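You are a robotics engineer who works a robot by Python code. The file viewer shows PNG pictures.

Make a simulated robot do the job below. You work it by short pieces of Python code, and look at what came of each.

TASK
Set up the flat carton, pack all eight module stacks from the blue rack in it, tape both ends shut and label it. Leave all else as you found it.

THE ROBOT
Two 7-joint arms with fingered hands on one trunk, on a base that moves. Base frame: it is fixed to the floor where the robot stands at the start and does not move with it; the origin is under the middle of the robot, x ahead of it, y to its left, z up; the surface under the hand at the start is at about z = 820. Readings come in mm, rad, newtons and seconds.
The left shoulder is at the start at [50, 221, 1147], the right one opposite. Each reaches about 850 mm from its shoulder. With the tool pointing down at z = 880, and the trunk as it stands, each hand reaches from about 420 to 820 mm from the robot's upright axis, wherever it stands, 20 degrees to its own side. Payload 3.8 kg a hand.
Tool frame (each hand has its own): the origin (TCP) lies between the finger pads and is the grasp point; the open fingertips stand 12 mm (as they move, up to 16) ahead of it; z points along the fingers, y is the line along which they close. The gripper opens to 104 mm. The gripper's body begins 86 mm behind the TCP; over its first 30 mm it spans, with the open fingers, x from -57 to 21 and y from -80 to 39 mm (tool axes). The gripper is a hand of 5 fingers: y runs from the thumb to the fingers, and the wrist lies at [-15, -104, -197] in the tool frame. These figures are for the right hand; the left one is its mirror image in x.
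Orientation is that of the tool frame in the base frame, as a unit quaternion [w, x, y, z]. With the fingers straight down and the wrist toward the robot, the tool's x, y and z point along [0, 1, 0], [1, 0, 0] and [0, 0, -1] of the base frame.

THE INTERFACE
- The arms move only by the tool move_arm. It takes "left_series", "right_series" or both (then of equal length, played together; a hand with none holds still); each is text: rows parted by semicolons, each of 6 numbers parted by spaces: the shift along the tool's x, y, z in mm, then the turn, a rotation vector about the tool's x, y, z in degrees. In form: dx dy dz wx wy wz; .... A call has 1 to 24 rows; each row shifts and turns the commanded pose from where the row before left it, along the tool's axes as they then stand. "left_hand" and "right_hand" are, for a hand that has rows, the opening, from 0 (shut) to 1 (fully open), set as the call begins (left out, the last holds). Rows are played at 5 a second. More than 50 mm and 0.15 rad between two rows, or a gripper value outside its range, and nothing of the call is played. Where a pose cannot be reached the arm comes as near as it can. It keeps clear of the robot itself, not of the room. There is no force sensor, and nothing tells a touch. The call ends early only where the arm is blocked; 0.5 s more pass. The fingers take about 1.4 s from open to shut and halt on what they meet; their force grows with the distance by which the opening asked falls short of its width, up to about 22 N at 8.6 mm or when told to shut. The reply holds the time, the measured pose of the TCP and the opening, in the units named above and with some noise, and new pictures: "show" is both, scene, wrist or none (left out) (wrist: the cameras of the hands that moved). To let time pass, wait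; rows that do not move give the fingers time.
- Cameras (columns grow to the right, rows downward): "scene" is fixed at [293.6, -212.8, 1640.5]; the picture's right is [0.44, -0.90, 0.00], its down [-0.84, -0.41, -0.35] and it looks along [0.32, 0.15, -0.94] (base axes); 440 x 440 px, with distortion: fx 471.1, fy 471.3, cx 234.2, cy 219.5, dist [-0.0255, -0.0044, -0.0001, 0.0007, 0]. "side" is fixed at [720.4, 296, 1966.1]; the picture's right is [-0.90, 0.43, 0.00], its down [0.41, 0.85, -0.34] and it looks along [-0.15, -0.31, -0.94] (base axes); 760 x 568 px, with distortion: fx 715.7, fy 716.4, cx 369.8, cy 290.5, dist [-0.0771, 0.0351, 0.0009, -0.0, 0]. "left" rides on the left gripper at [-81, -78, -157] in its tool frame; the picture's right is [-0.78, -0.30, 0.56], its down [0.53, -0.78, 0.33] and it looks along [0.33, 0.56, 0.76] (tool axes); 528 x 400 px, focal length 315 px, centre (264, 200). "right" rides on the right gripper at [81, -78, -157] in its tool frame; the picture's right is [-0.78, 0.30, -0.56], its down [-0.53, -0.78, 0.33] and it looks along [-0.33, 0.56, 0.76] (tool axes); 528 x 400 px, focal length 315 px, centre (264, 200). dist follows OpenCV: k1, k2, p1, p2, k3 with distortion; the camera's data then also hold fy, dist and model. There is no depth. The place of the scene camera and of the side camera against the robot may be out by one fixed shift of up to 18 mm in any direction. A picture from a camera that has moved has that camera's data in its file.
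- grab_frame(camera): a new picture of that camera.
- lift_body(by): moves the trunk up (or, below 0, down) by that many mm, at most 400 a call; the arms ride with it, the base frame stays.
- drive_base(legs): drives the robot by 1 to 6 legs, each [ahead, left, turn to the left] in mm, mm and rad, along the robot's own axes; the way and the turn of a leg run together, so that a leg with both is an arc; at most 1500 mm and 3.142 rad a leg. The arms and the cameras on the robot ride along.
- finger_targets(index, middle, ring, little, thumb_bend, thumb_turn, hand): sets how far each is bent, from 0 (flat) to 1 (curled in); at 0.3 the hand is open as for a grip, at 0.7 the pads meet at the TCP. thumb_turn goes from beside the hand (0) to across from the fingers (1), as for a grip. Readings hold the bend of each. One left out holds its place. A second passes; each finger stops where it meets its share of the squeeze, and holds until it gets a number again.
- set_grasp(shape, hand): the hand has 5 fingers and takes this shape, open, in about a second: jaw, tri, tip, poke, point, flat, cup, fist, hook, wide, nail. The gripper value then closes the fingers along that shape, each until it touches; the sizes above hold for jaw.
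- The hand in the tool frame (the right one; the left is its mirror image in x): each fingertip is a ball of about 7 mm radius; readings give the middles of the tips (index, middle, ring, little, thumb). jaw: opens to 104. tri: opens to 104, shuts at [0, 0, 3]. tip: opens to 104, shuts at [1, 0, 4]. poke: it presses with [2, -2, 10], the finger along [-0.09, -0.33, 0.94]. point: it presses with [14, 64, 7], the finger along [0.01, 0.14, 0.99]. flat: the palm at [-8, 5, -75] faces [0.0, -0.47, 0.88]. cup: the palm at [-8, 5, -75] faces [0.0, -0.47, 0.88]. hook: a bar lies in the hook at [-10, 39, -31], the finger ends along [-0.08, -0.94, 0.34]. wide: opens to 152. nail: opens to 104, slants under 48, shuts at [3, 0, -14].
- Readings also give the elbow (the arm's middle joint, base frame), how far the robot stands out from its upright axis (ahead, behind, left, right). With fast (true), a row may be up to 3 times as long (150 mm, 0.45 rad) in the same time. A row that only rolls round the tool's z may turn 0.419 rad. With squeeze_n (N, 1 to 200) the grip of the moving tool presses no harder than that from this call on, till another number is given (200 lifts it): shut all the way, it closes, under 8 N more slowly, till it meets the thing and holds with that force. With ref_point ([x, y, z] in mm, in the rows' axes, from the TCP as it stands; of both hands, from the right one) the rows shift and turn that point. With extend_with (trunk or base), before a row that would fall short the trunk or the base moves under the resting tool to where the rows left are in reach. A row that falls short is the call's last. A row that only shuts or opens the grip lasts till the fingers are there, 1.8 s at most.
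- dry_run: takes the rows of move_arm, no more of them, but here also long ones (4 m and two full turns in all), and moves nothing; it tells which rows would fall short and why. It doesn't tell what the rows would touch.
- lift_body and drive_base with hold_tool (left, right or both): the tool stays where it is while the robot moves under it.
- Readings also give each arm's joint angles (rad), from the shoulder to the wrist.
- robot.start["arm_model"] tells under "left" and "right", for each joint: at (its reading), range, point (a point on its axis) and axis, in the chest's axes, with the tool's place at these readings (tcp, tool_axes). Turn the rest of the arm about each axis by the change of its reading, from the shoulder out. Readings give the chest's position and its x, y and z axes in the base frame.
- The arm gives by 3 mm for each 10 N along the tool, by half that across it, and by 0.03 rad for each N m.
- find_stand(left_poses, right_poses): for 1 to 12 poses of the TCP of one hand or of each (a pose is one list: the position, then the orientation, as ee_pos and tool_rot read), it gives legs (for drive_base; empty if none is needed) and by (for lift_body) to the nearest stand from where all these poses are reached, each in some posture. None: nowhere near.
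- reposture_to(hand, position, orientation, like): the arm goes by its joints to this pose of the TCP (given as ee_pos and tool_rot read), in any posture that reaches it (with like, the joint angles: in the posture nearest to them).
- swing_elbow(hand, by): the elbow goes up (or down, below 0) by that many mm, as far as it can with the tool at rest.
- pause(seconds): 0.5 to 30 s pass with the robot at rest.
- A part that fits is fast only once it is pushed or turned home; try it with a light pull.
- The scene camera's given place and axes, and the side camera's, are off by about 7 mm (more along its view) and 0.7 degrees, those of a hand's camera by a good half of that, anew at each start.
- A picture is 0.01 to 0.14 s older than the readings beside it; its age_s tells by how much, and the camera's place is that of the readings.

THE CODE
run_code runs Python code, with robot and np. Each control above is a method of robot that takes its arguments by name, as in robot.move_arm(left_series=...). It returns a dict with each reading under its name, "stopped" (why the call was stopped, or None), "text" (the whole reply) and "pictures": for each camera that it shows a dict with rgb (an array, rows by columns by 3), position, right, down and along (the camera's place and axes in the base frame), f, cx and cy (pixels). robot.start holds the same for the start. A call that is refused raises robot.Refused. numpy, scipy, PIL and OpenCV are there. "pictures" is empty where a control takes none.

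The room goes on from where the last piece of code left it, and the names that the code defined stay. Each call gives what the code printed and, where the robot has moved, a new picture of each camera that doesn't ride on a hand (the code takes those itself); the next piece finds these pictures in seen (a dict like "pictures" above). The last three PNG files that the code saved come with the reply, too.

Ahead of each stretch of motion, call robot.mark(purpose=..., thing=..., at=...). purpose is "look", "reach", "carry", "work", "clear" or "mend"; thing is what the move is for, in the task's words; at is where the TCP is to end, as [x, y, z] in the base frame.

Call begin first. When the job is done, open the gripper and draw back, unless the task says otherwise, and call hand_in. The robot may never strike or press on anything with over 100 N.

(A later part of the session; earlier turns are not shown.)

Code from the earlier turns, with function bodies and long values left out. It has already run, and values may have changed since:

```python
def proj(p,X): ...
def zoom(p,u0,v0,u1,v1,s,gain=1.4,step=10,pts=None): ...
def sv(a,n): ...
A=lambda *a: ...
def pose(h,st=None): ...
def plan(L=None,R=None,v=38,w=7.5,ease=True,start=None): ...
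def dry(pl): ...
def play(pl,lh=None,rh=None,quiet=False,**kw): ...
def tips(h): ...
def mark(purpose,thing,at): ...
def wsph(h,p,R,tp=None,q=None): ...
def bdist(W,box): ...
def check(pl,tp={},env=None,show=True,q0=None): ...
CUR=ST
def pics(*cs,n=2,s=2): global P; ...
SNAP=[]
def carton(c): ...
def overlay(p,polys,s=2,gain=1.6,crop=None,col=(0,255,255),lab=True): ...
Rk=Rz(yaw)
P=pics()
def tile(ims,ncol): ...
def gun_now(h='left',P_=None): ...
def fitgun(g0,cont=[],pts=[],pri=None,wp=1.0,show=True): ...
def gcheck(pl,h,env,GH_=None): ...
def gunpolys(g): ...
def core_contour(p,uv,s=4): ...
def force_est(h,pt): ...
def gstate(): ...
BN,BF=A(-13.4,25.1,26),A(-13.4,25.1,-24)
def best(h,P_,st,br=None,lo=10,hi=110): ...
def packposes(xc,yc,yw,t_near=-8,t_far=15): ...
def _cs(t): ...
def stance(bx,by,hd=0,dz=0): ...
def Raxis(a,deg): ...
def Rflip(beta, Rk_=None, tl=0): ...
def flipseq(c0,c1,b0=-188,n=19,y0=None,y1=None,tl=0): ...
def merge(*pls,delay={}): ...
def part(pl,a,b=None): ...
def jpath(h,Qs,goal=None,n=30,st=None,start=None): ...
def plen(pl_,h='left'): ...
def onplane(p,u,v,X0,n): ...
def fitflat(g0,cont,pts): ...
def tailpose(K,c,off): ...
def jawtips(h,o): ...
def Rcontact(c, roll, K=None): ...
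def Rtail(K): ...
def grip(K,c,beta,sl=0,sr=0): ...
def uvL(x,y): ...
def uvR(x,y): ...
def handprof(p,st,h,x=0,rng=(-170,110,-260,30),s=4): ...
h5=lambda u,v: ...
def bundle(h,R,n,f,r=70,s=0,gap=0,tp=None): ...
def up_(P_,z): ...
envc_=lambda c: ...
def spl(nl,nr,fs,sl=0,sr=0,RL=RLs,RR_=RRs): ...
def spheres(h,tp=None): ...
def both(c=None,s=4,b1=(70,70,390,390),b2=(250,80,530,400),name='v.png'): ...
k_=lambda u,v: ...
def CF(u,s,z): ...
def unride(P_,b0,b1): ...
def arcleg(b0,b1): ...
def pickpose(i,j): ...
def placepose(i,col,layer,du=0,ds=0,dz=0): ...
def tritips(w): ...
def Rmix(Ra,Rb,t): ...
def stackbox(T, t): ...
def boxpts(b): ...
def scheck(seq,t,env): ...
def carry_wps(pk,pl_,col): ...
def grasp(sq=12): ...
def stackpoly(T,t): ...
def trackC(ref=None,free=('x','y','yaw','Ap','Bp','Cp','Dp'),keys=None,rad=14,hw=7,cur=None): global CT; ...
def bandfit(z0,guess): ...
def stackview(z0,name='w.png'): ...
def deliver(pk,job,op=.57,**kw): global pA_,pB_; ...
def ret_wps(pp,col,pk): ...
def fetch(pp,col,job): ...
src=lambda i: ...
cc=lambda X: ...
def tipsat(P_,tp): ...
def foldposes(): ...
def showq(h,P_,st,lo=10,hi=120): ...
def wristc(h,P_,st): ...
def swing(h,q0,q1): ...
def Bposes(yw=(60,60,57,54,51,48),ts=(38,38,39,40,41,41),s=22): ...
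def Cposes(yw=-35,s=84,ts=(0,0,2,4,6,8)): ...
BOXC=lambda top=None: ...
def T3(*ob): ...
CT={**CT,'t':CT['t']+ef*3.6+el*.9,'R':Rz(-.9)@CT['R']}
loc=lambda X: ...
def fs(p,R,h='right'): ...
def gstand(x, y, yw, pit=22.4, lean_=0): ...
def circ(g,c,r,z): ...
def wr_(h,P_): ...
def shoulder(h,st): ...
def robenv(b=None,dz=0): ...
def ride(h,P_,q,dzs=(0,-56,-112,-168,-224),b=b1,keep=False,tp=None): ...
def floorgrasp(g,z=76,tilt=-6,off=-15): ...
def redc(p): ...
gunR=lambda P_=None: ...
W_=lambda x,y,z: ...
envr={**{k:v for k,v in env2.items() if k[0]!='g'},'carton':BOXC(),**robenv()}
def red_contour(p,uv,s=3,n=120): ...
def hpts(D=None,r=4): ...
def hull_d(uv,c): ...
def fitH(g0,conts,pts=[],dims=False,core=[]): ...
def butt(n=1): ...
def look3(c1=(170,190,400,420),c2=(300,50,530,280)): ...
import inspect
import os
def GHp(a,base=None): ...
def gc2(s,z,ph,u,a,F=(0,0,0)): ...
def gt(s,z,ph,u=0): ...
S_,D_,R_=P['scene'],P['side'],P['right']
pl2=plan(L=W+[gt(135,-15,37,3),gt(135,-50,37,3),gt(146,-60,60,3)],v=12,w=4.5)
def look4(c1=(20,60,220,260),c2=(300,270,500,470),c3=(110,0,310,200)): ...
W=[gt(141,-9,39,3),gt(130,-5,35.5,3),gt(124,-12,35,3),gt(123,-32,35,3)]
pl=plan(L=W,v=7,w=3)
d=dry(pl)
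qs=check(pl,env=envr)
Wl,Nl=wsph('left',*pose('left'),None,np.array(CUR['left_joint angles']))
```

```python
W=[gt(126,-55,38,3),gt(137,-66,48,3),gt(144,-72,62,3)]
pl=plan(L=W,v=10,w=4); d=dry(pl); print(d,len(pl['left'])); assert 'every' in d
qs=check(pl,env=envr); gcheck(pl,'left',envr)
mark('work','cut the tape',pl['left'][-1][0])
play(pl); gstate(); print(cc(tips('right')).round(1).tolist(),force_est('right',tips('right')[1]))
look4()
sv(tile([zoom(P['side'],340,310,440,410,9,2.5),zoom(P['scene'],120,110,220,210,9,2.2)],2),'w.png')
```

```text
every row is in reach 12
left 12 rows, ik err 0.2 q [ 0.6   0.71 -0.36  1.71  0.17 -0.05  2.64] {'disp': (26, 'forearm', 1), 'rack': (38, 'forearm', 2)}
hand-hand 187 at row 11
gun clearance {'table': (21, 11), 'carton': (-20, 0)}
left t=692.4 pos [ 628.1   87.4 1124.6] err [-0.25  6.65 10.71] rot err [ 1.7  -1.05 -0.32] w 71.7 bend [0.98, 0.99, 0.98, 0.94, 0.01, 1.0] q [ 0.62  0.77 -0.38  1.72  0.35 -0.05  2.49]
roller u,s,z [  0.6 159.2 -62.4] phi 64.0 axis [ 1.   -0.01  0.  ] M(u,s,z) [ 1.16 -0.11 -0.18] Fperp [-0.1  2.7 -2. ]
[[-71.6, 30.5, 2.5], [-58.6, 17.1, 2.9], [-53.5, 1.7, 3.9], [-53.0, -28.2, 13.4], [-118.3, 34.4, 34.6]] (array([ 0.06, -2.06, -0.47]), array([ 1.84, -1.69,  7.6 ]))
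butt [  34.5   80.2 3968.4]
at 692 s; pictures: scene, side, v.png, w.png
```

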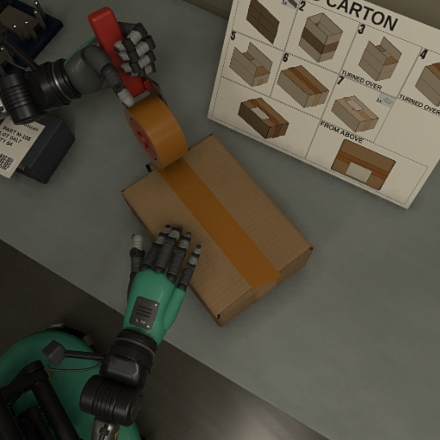

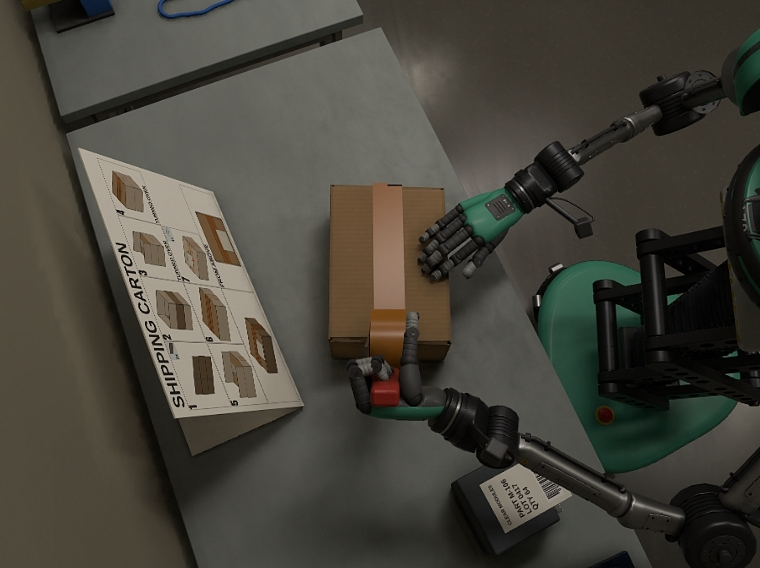

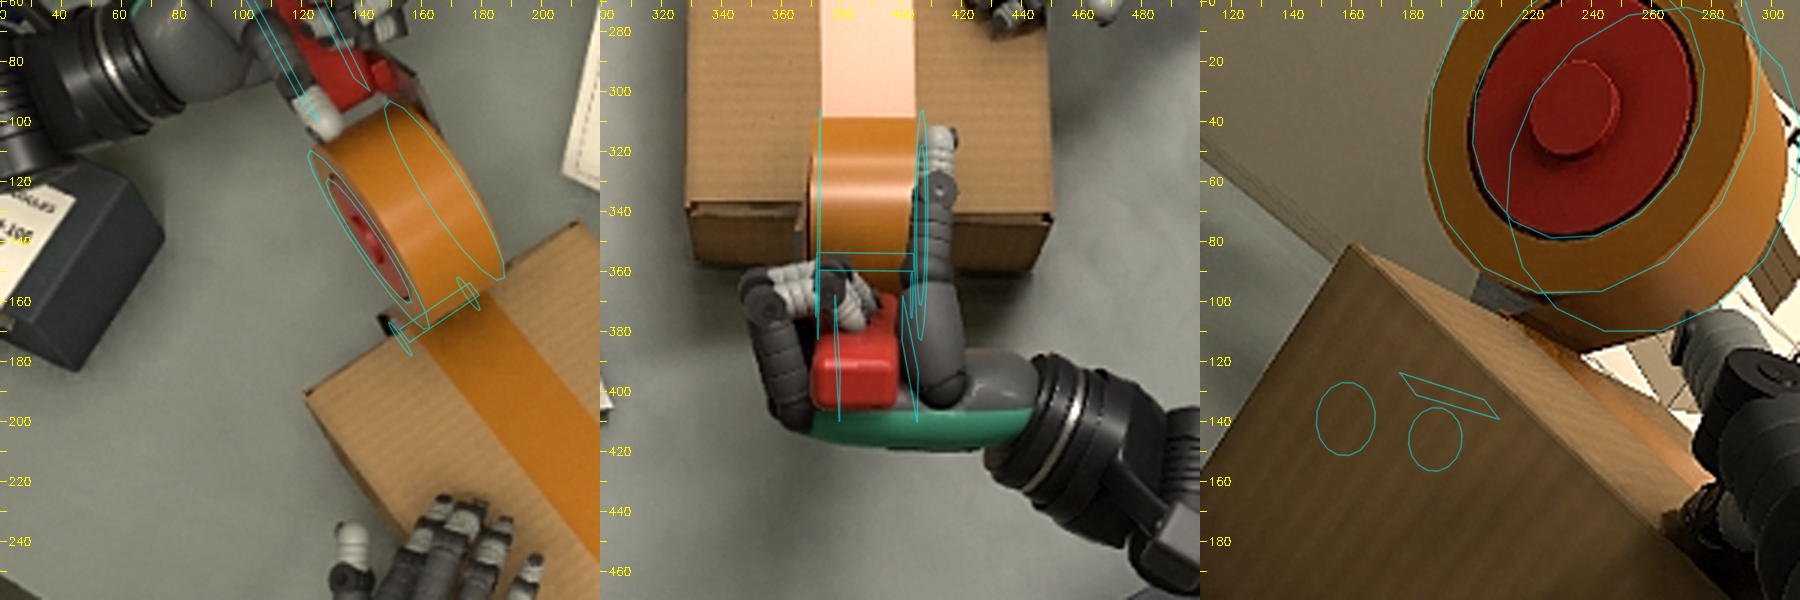

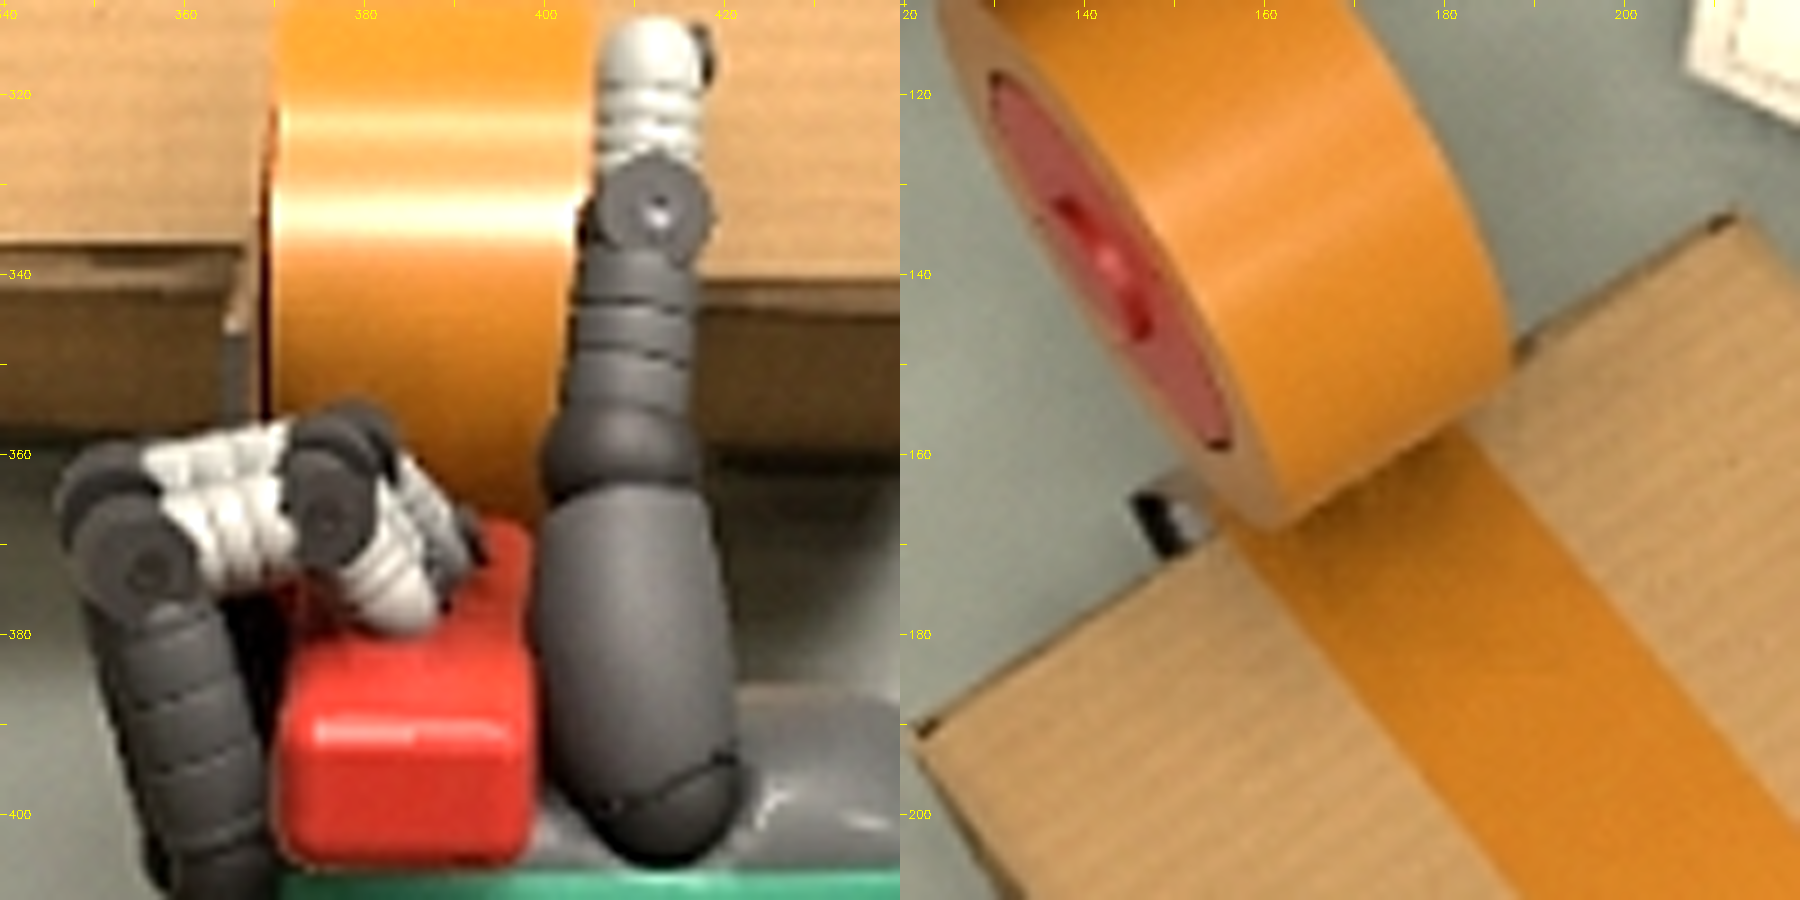

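```python
W=[gt(166,-58,60,3),gt(188,-28,54,3)]
pl=plan(L=W,v=13,w=4); d=dry(pl); print(d,len(pl['left'])); assert 'every' in d
qs=check(pl,env=envr); gcheck(pl,'left',envr)
mark('clear','tape gun',pl['left'][-1][0])
play(pl); gstate(); print(cc(tips('right')).round(1).tolist(),force_est('right',tips('right')[1]))
look4()
sv(tile([zoom(P['side'],340,310,440,410,9,2.5),zoom(P['scene'],100,90,200,190,9,2.2)],2),'w.png')
```

```text
every row is in reach 8
left 8 rows, ik err 0.3 q [ 0.61  0.88 -0.33  1.66  0.58  0.06  2.52] {'rack': (44, 'forearm', 0)}
hand-hand 188 at row 0
gun clearance {'table': (24, 0), 'carton': (-12, 0)}
left t=694.5 pos [ 662.8  153.4 1152.3] err [-0.69  0.95  1.58] rot err [ 0.16 -0.32 -0.1 ] w 72.6 bend [1.0, 1.0, 0.98, 0.94, 0.0, 1.0] q [ 0.6   0.89 -0.32  1.67  0.5   0.06  2.6 ]
roller u,s,z [  2.8 189.9 -26.9] phi 54.3 axis [ 1. -0.  0.] M(u,s,z) [ 0.17 -0.12 -0.06] Fperp [ 0.1  0.3 -0.1]
[[-72.2, 31.2, 3.6], [-58.7, 18.5, 4.2], [-54.9, 1.5, 3.6], [-54.3, -23.9, 14.9], [-120.6, 37.9, 35.5]] (array([-0.13, -2.13,  0.01]), array([ 1.58, -0.06,  7.75]))
butt [  31.8   79.2 3941.8]
at 695 s; pictures: scene, side, v.png, w.png
```

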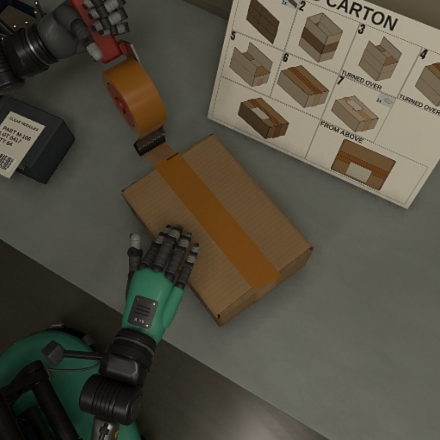

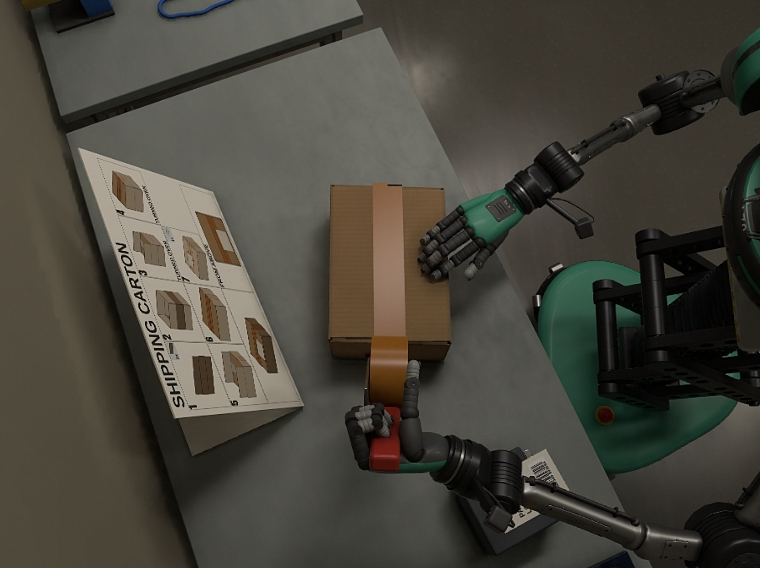

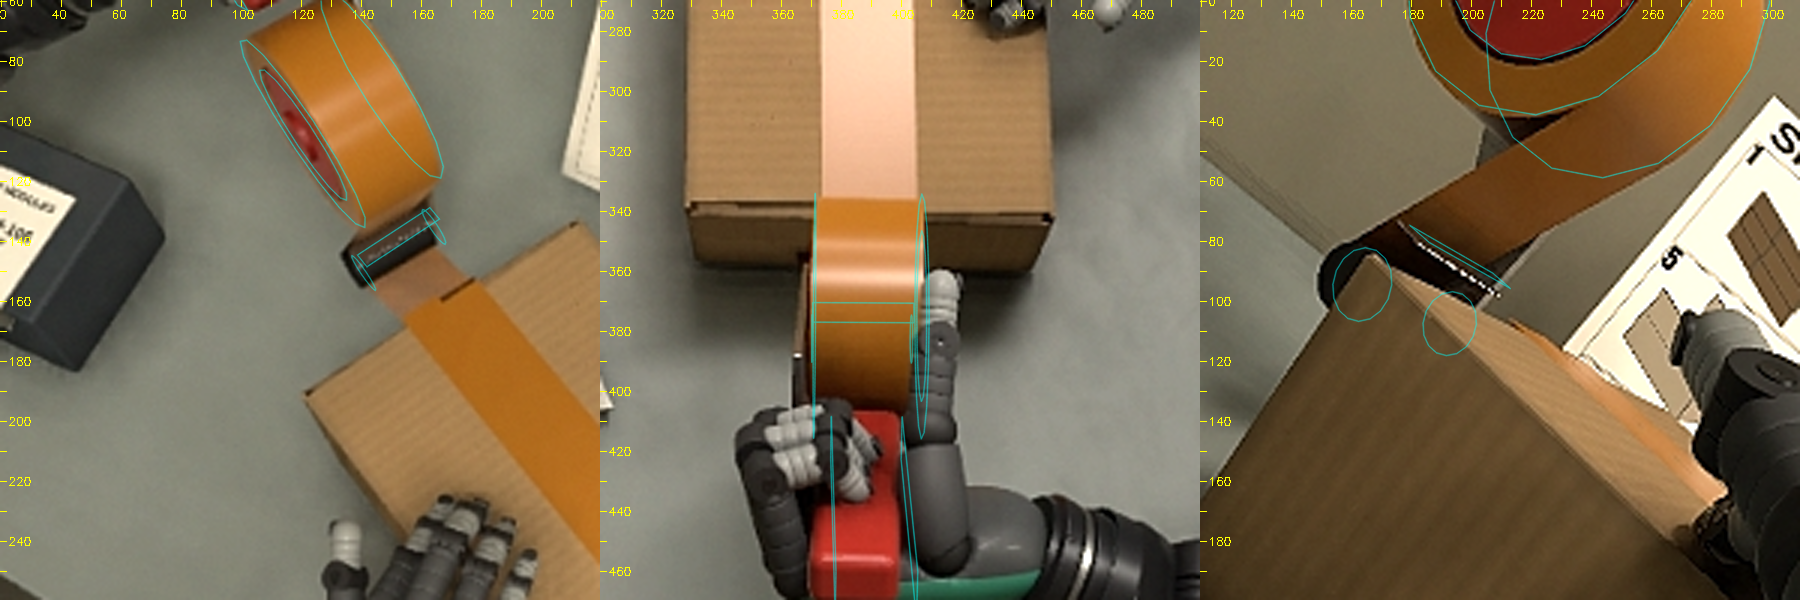

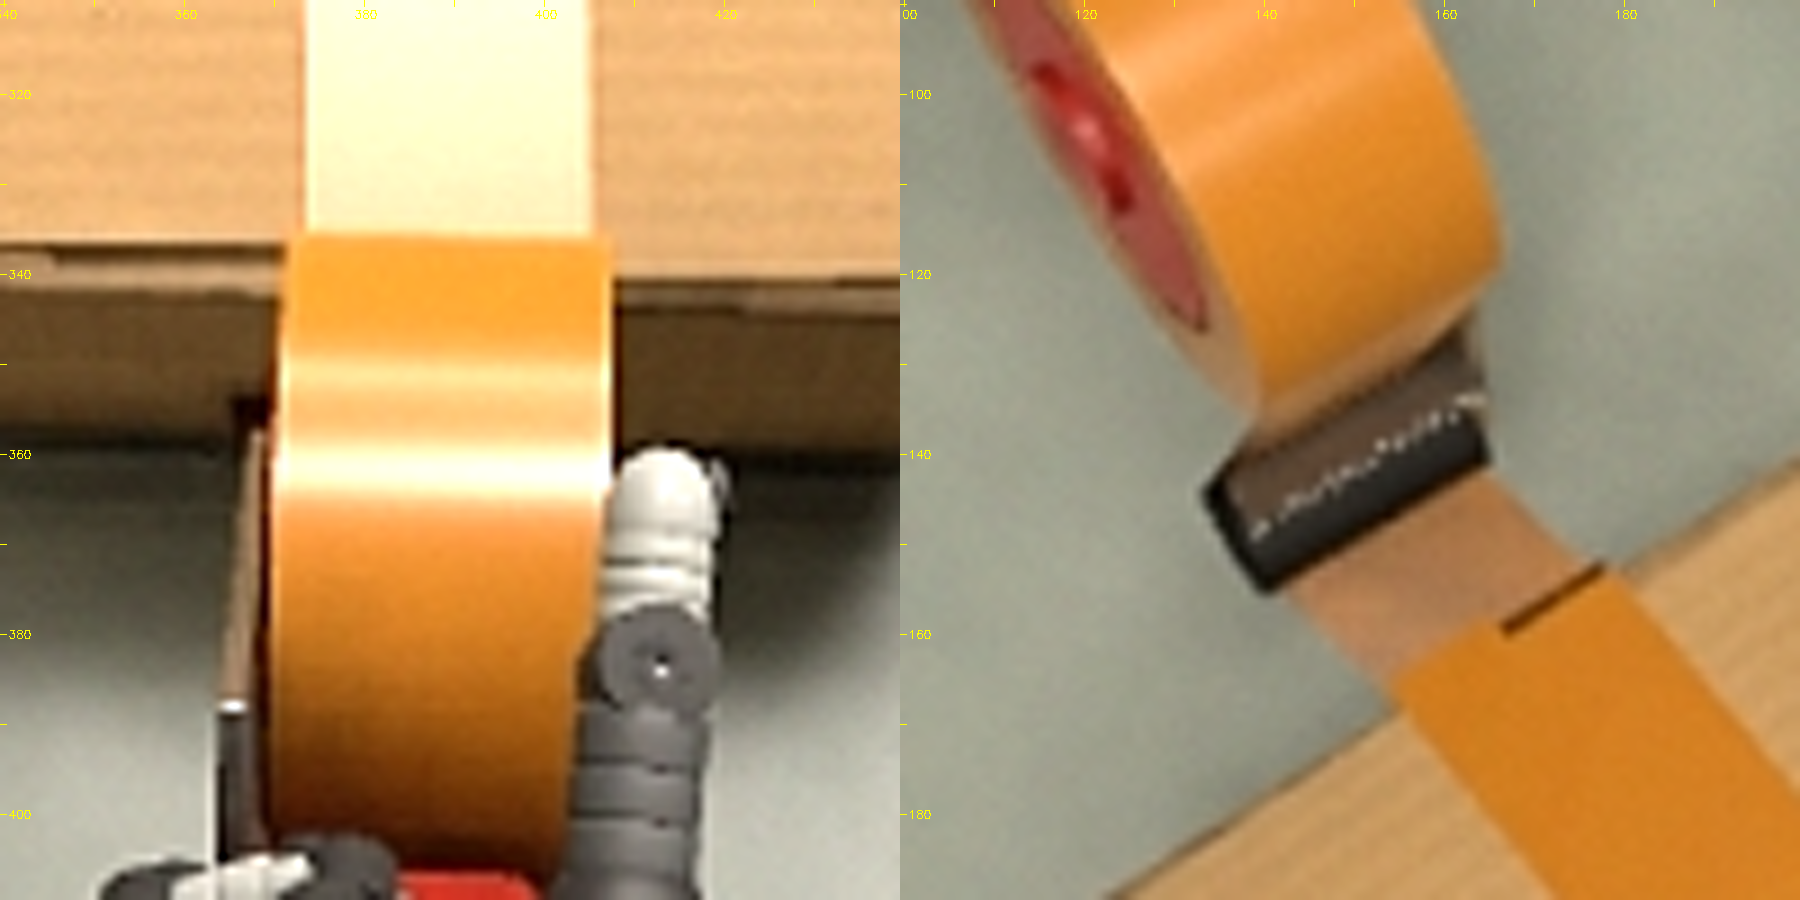

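```python
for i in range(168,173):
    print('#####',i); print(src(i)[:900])
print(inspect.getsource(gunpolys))
S_,D_,R_=P['scene'],P['side'],P['right']
cs=core_contour(S_,(122,105)); cr=core_contour(R_,(225,8)); cr=cr[cr[:,1]>3]
g1=fitgun(gun_now(),[(S_,cs),(R_,cr[::2])],[(S_,BN,138,148.8),(S_,BF,163,134),(R_,BN,179.5,81),(R_,BF,209.5,98.5),(S_,A(0,0,26),137,149.5)],wp=1.)
print(cc(g1[0]),np.degrees(np.arctan2(-(Rk.T@g1[1])[2,0],-(Rk.T@g1[1])[1,0])))
sv(tile([overlay(R_,gunpolys(g1),6,2.2,(120,0,280,140)),overlay(S_,gunpolys(g1),8,2.0,(95,75,200,180))],2),'w.png')
```

```text
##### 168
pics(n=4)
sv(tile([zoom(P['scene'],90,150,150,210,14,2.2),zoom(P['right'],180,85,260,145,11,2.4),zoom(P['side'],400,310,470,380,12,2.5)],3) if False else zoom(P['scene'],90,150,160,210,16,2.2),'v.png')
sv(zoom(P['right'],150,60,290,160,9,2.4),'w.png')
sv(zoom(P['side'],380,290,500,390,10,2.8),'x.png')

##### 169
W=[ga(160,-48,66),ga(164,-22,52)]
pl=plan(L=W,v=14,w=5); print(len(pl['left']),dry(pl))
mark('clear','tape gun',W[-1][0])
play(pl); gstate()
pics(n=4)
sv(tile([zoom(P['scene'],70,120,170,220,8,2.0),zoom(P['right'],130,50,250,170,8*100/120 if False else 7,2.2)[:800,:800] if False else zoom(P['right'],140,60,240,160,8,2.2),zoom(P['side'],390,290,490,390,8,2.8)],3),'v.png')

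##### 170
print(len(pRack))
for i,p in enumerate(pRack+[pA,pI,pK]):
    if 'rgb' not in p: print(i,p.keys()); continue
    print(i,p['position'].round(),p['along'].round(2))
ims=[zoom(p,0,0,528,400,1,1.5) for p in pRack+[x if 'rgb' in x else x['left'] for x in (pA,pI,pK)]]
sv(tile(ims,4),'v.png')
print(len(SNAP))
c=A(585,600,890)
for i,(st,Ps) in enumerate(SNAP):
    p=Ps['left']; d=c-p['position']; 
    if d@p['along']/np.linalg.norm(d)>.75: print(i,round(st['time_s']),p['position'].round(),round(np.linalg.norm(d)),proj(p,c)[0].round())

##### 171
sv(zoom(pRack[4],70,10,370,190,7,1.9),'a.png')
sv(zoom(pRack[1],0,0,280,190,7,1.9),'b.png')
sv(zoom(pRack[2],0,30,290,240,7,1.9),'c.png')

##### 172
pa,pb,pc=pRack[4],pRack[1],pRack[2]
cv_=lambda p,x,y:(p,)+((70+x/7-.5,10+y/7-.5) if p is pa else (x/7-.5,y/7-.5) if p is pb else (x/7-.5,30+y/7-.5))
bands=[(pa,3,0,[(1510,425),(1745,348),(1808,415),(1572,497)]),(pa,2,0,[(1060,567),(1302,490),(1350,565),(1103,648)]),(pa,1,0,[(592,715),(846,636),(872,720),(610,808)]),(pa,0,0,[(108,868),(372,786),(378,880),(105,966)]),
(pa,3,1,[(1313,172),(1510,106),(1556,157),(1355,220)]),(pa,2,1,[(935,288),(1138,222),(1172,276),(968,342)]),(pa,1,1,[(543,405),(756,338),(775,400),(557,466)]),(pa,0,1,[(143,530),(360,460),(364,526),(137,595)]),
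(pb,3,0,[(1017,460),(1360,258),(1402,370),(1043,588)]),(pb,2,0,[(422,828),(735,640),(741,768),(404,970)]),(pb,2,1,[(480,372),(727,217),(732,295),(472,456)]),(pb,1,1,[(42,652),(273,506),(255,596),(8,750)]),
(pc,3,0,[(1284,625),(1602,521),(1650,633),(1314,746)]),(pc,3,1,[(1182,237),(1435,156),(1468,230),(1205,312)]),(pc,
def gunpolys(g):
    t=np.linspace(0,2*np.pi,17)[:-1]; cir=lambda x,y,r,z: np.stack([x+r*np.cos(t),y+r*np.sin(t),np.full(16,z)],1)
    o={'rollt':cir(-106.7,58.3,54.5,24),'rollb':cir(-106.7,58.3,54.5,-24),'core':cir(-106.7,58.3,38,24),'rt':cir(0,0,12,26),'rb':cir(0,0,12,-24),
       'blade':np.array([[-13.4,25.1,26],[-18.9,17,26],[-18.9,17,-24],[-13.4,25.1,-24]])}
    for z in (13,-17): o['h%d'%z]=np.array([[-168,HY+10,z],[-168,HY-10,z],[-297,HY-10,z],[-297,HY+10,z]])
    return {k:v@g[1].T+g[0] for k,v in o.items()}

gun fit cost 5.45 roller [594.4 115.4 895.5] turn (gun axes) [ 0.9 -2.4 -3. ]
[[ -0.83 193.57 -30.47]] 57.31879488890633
at 695 s; pictures: w.png
```

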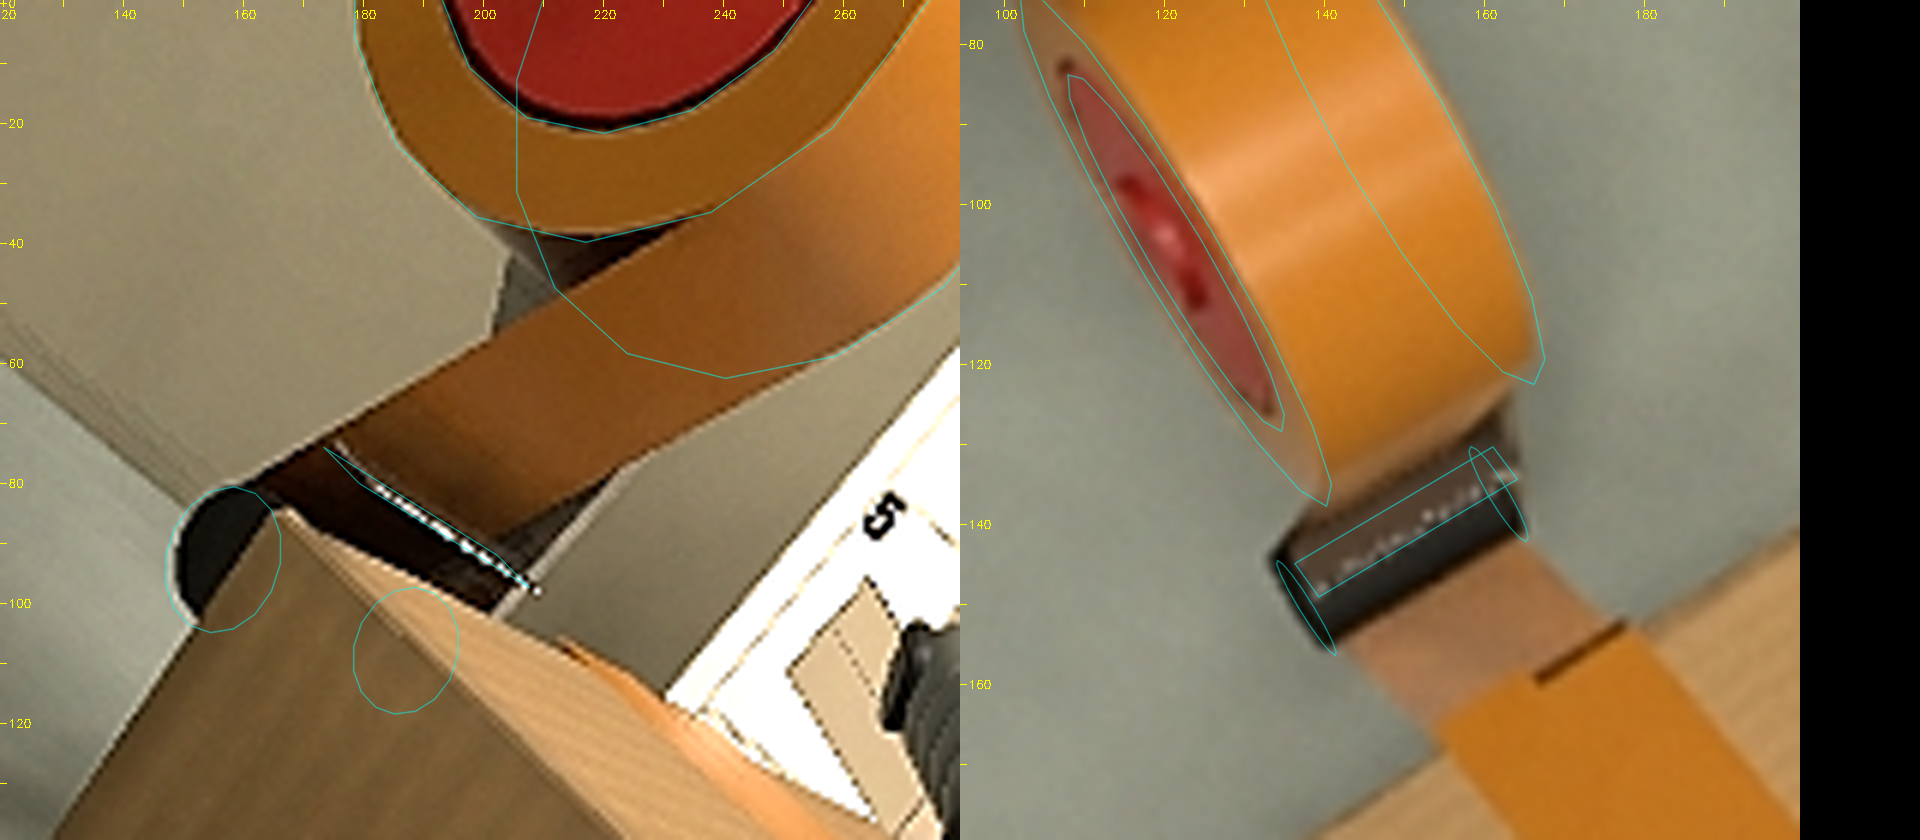

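```python
for uv in ((203,101),(212,90),(223,77),(201,56),(204,42),(209.5,98.5)):
    print(uv,[((onplane(R_,*uv,g1[0]+g1[1]@A(0,0,z),g1[1][:,2])-g1[0])@g1[1]).round(1).tolist() for z in (-25,-30)])
sv(tile([zoom(R_,140,20,260,120,8,3.2),zoom(D_,345,325,425,425,8,3.0)],2),'w.png')
print(len(SNAP),[round(st['time_s']) for st,_ in SNAP][-60:])
print(os.listdir('/workdir/runs/start0/pics')[:10],len(os.listdir('/workdir/runs/start0/pics')))
```

```text
(203, 101) [[-9.3, 19.1, -25.0], [-10.7, 15.6, -30.0]]
(212, 90) [[-22.0, 28.4, -25.0], [-23.6, 25.0, -30.0]]
(223, 77) [[-36.6, 39.5, -25.0], [-38.5, 36.3, -30.0]]
(201, 56) [[-59.1, 6.6, -25.0], [-61.3, 2.8, -30.0]]
(204, 42) [[-74.7, 7.5, -25.0], [-77.2, 3.7, -30.0]]
(209.5, 98.5) [[-12.6, 27.0, -25.0], [-14.0, 23.6, -30.0]]
148 [310, 310, 320, 322, 324, 332, 338, 349, 354, 362, 372, 382, 397, 413, 428, 445, 460, 476, 489, 498, 502, 510, 516, 517, 522, 522, 524, 525, 526, 530, 530, 537, 537, 542, 556, 563, 568, 577, 589, 624, 634, 640, 642, 647, 656, 659, 664, 664, 666, 667, 667, 668, 670, 673, 676, 679, 687, 690, 692, 694]
['2166_left.png', '213_right.png', '986_left.png', '321_left.json', '1926_side.json', '645_scene.json', '1838_right.png', '1451_scene.json', '1949_scene.png', '001_scene.png'] 3946
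at 695 s; pictures: w.png
```

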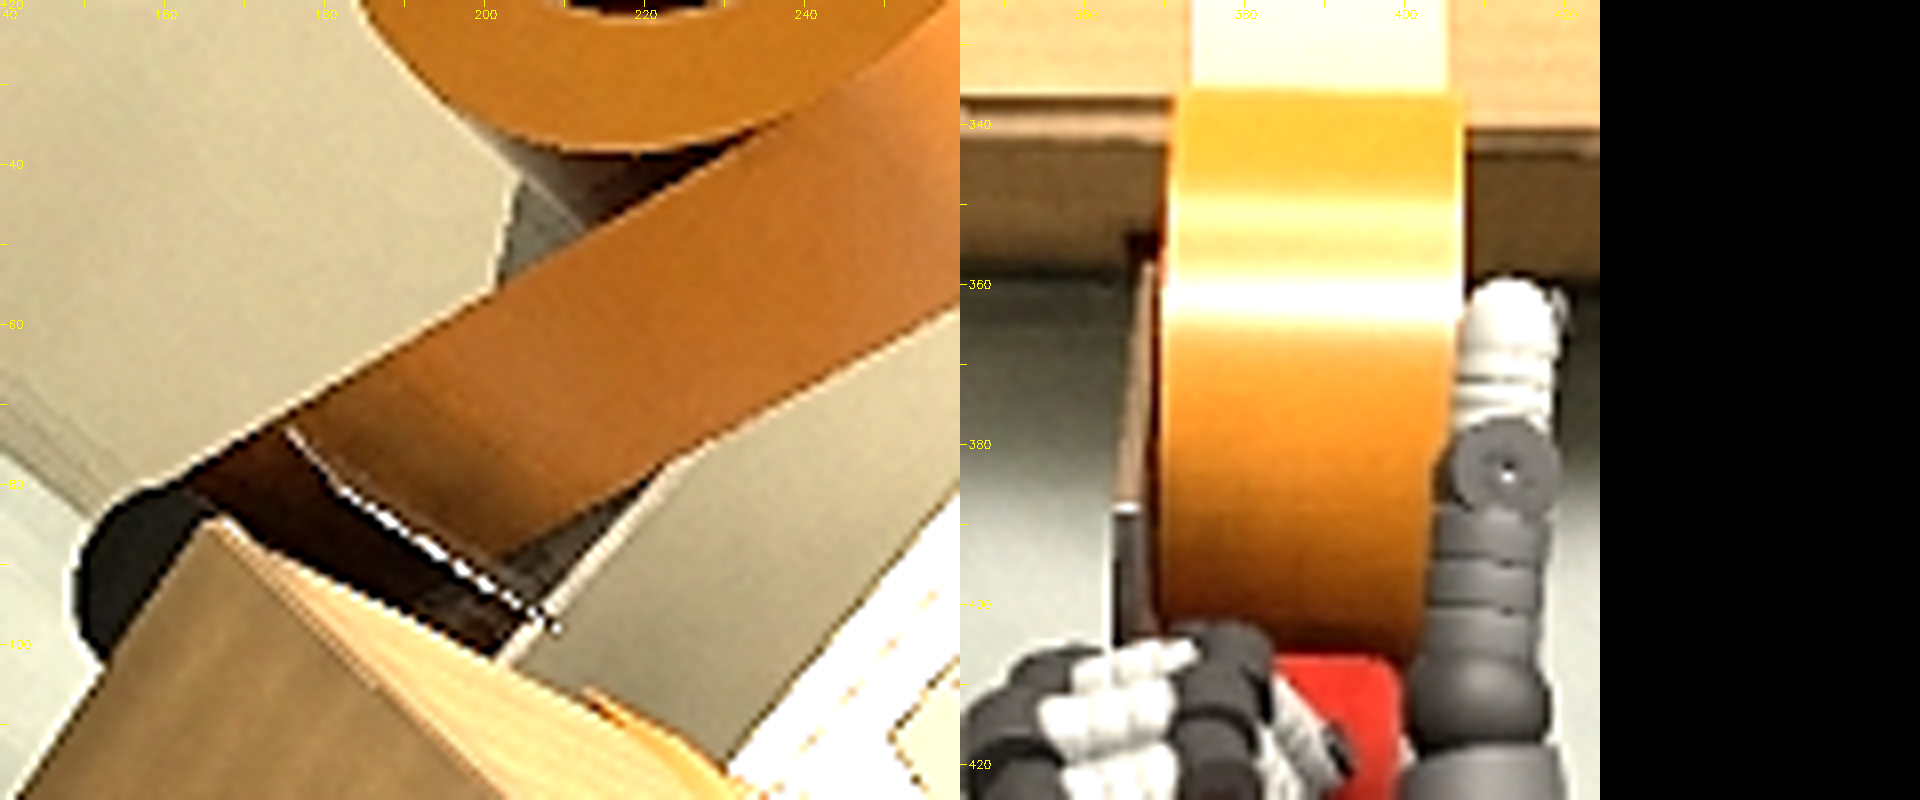

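View /workdir/runs/start0/gun_fit.png

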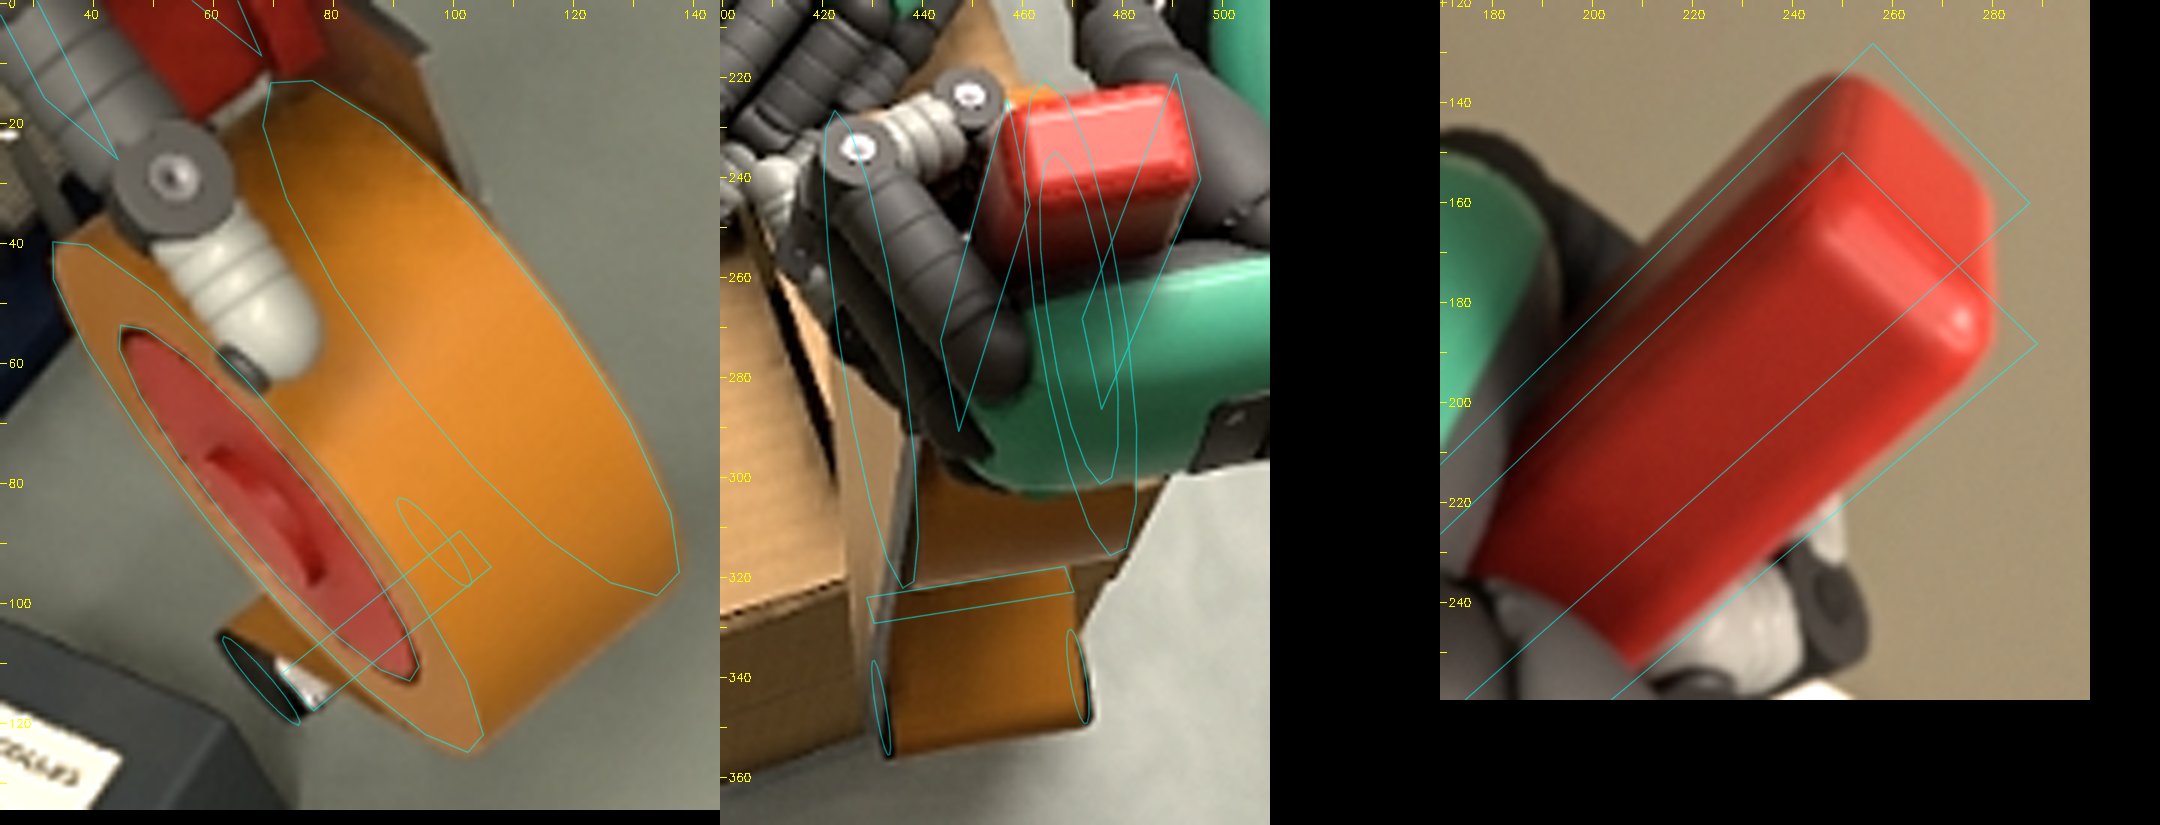

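```python
W=[gt(158,-32,44,3),gt(144,-35,40,3),gt(130,-29,38,3),gt(137,-43,47,3),gt(139,-52,58,3),gt(141,-55,68,3)]
pl=plan(L=W,v=[14,10,7,8,8,8],w=4); d=dry(pl); print(d,len(pl['left'])); assert 'every' in d
qs=check(pl,env=envr); gcheck(pl,'left',envr)
mark('mend','cut the tape',pl['left'][-1][0])
play(pl); gstate(); print(cc(tips('right')).round(1).tolist(),force_est('right',tips('right')[1]))
look4()
sv(tile([zoom(P['side'],340,310,440,410,9,2.5),zoom(P['scene'],120,110,220,210,9,2.2)],2),'w.png')
```

```text
every row is in reach 21
left 21 rows, ik err 0.3 q [ 0.69  0.73 -0.44  1.75  0.21 -0.16  2.56] {'disp': (41, 'forearm', 4), 'rack': (38, 'forearm', 3)}
hand-hand 171 at row 20
gun clearance {'table': (38, 18), 'carton': (-25, 20)}
left t=699.4 pos [ 614.5   58.1 1139.9] err [-0.49  4.6   6.95] rot err [ 1.78 -1.11 -0.32] w 72.4 bend [0.99, 1.0, 0.98, 0.94, 0.0, 1.0] q [ 0.7   0.75 -0.43  1.76  0.42 -0.17  2.34]
roller u,s,z [  1.5 154.7 -48.3] phi 70.1 axis [ 1.   -0.01  0.  ] M(u,s,z) [ 1.21 -0.12 -0.19] Fperp [ 0.   3.  -1.7]
[[-70.9, 30.8, 1.5], [-57.9, 17.7, 2.0], [-53.3, 2.5, 1.8], [-52.9, -25.8, 12.4], [-118.7, 36.3, 33.6]] (array([ 0.06, -1.97, -0.17]), array([ 1.6 , -0.59,  7.27]))
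butt [  34.5   79.7 3995.6]
at 699 s; pictures: scene, side, v.png, w.png
```

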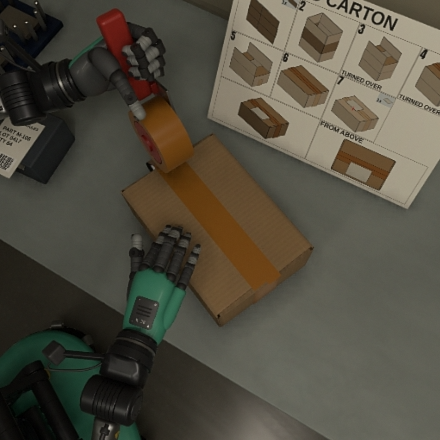

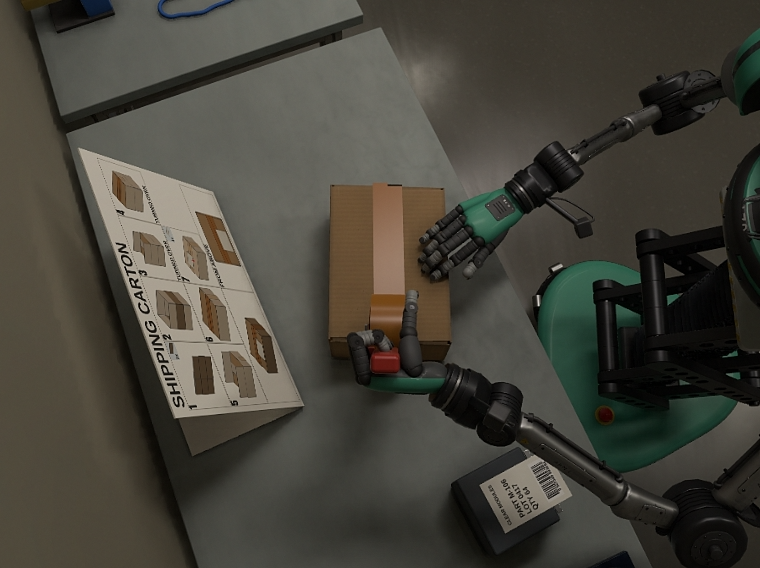

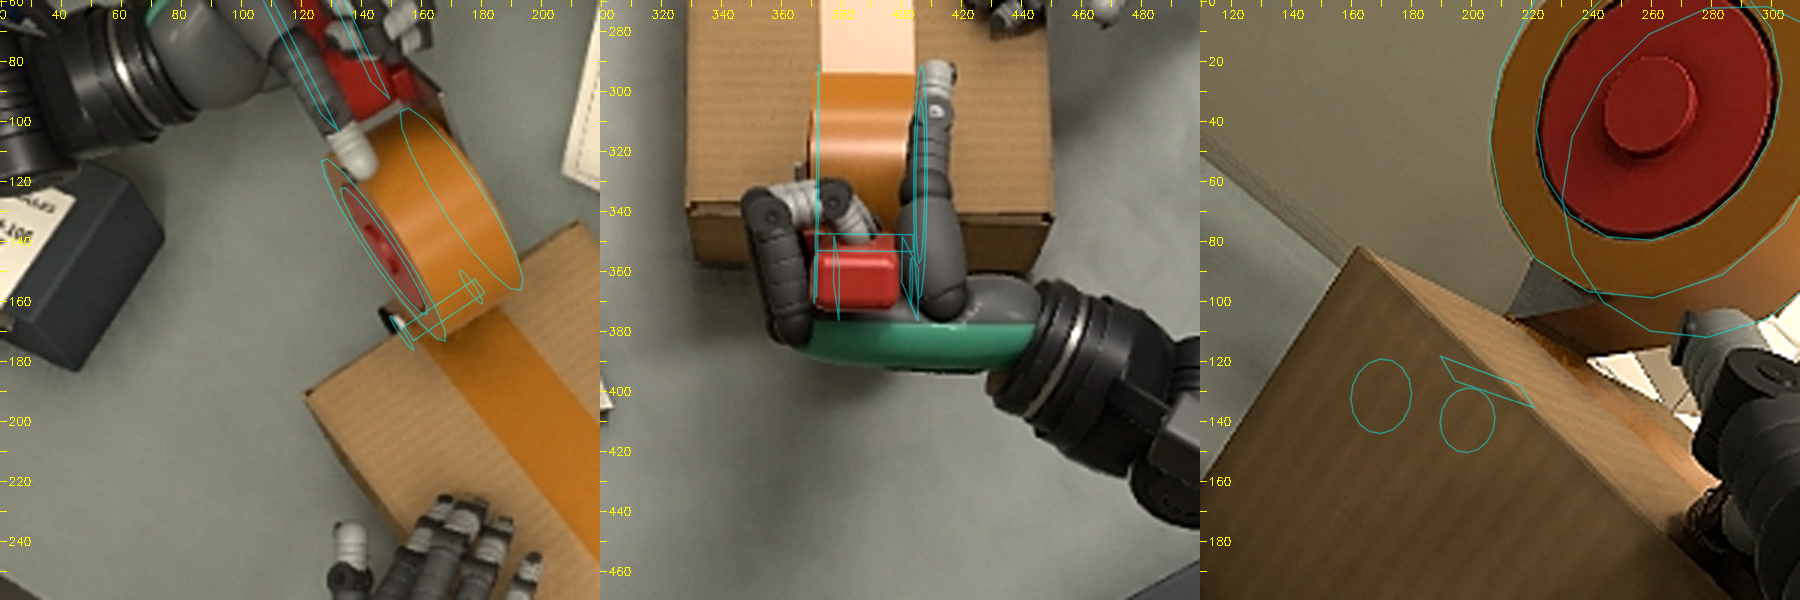

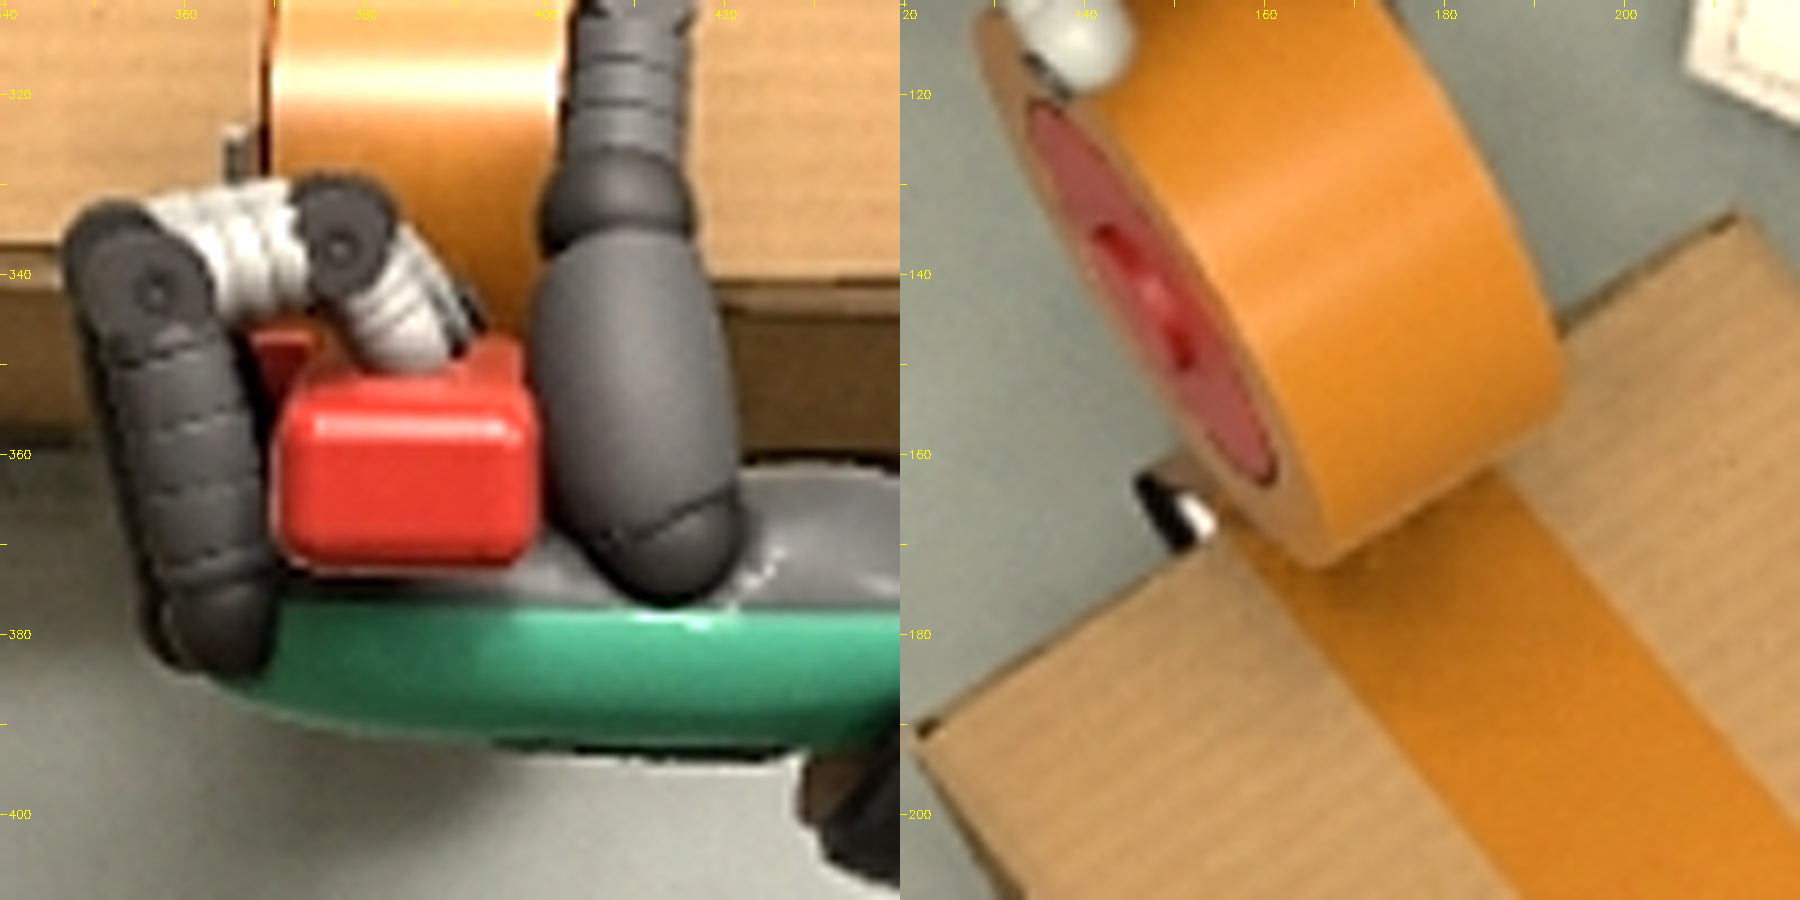

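```python
W=[gt(162,-45,64,3),gt(182,-26,58,3)]
pl=plan(L=W,v=13,w=4); d=dry(pl); print(d,len(pl['left'])); assert 'every' in d
mark('clear','tape gun',pl['left'][-1][0])
play(pl); gstate()
look4()
sv(tile([zoom(P['side'],340,310,440,410,9,2.5),zoom(P['scene'],100,90,200,190,9,2.2)],2),'w.png')
```

```text
every row is in reach 8
left t=702.3 pos [ 653.6  133.1 1160.3] err [0.58 2.02 3.37] rot err [-0.02 -0.04  0.07] w 72.3 bend [1.0, 1.0, 0.98, 0.94, 0.0, 1.0] q [ 0.64  0.87 -0.34  1.7   0.59 -0.01  2.44]
roller u,s,z [  2.9 184.  -22.7] phi 58.0 axis [1. 0. 0.] M(u,s,z) [ 0.   -0.03  0.04] Fperp [0.1 0.1 0.1]
butt [  32.3   79.4 3970. ]
at 702 s; pictures: scene, side, v.png, w.png
```

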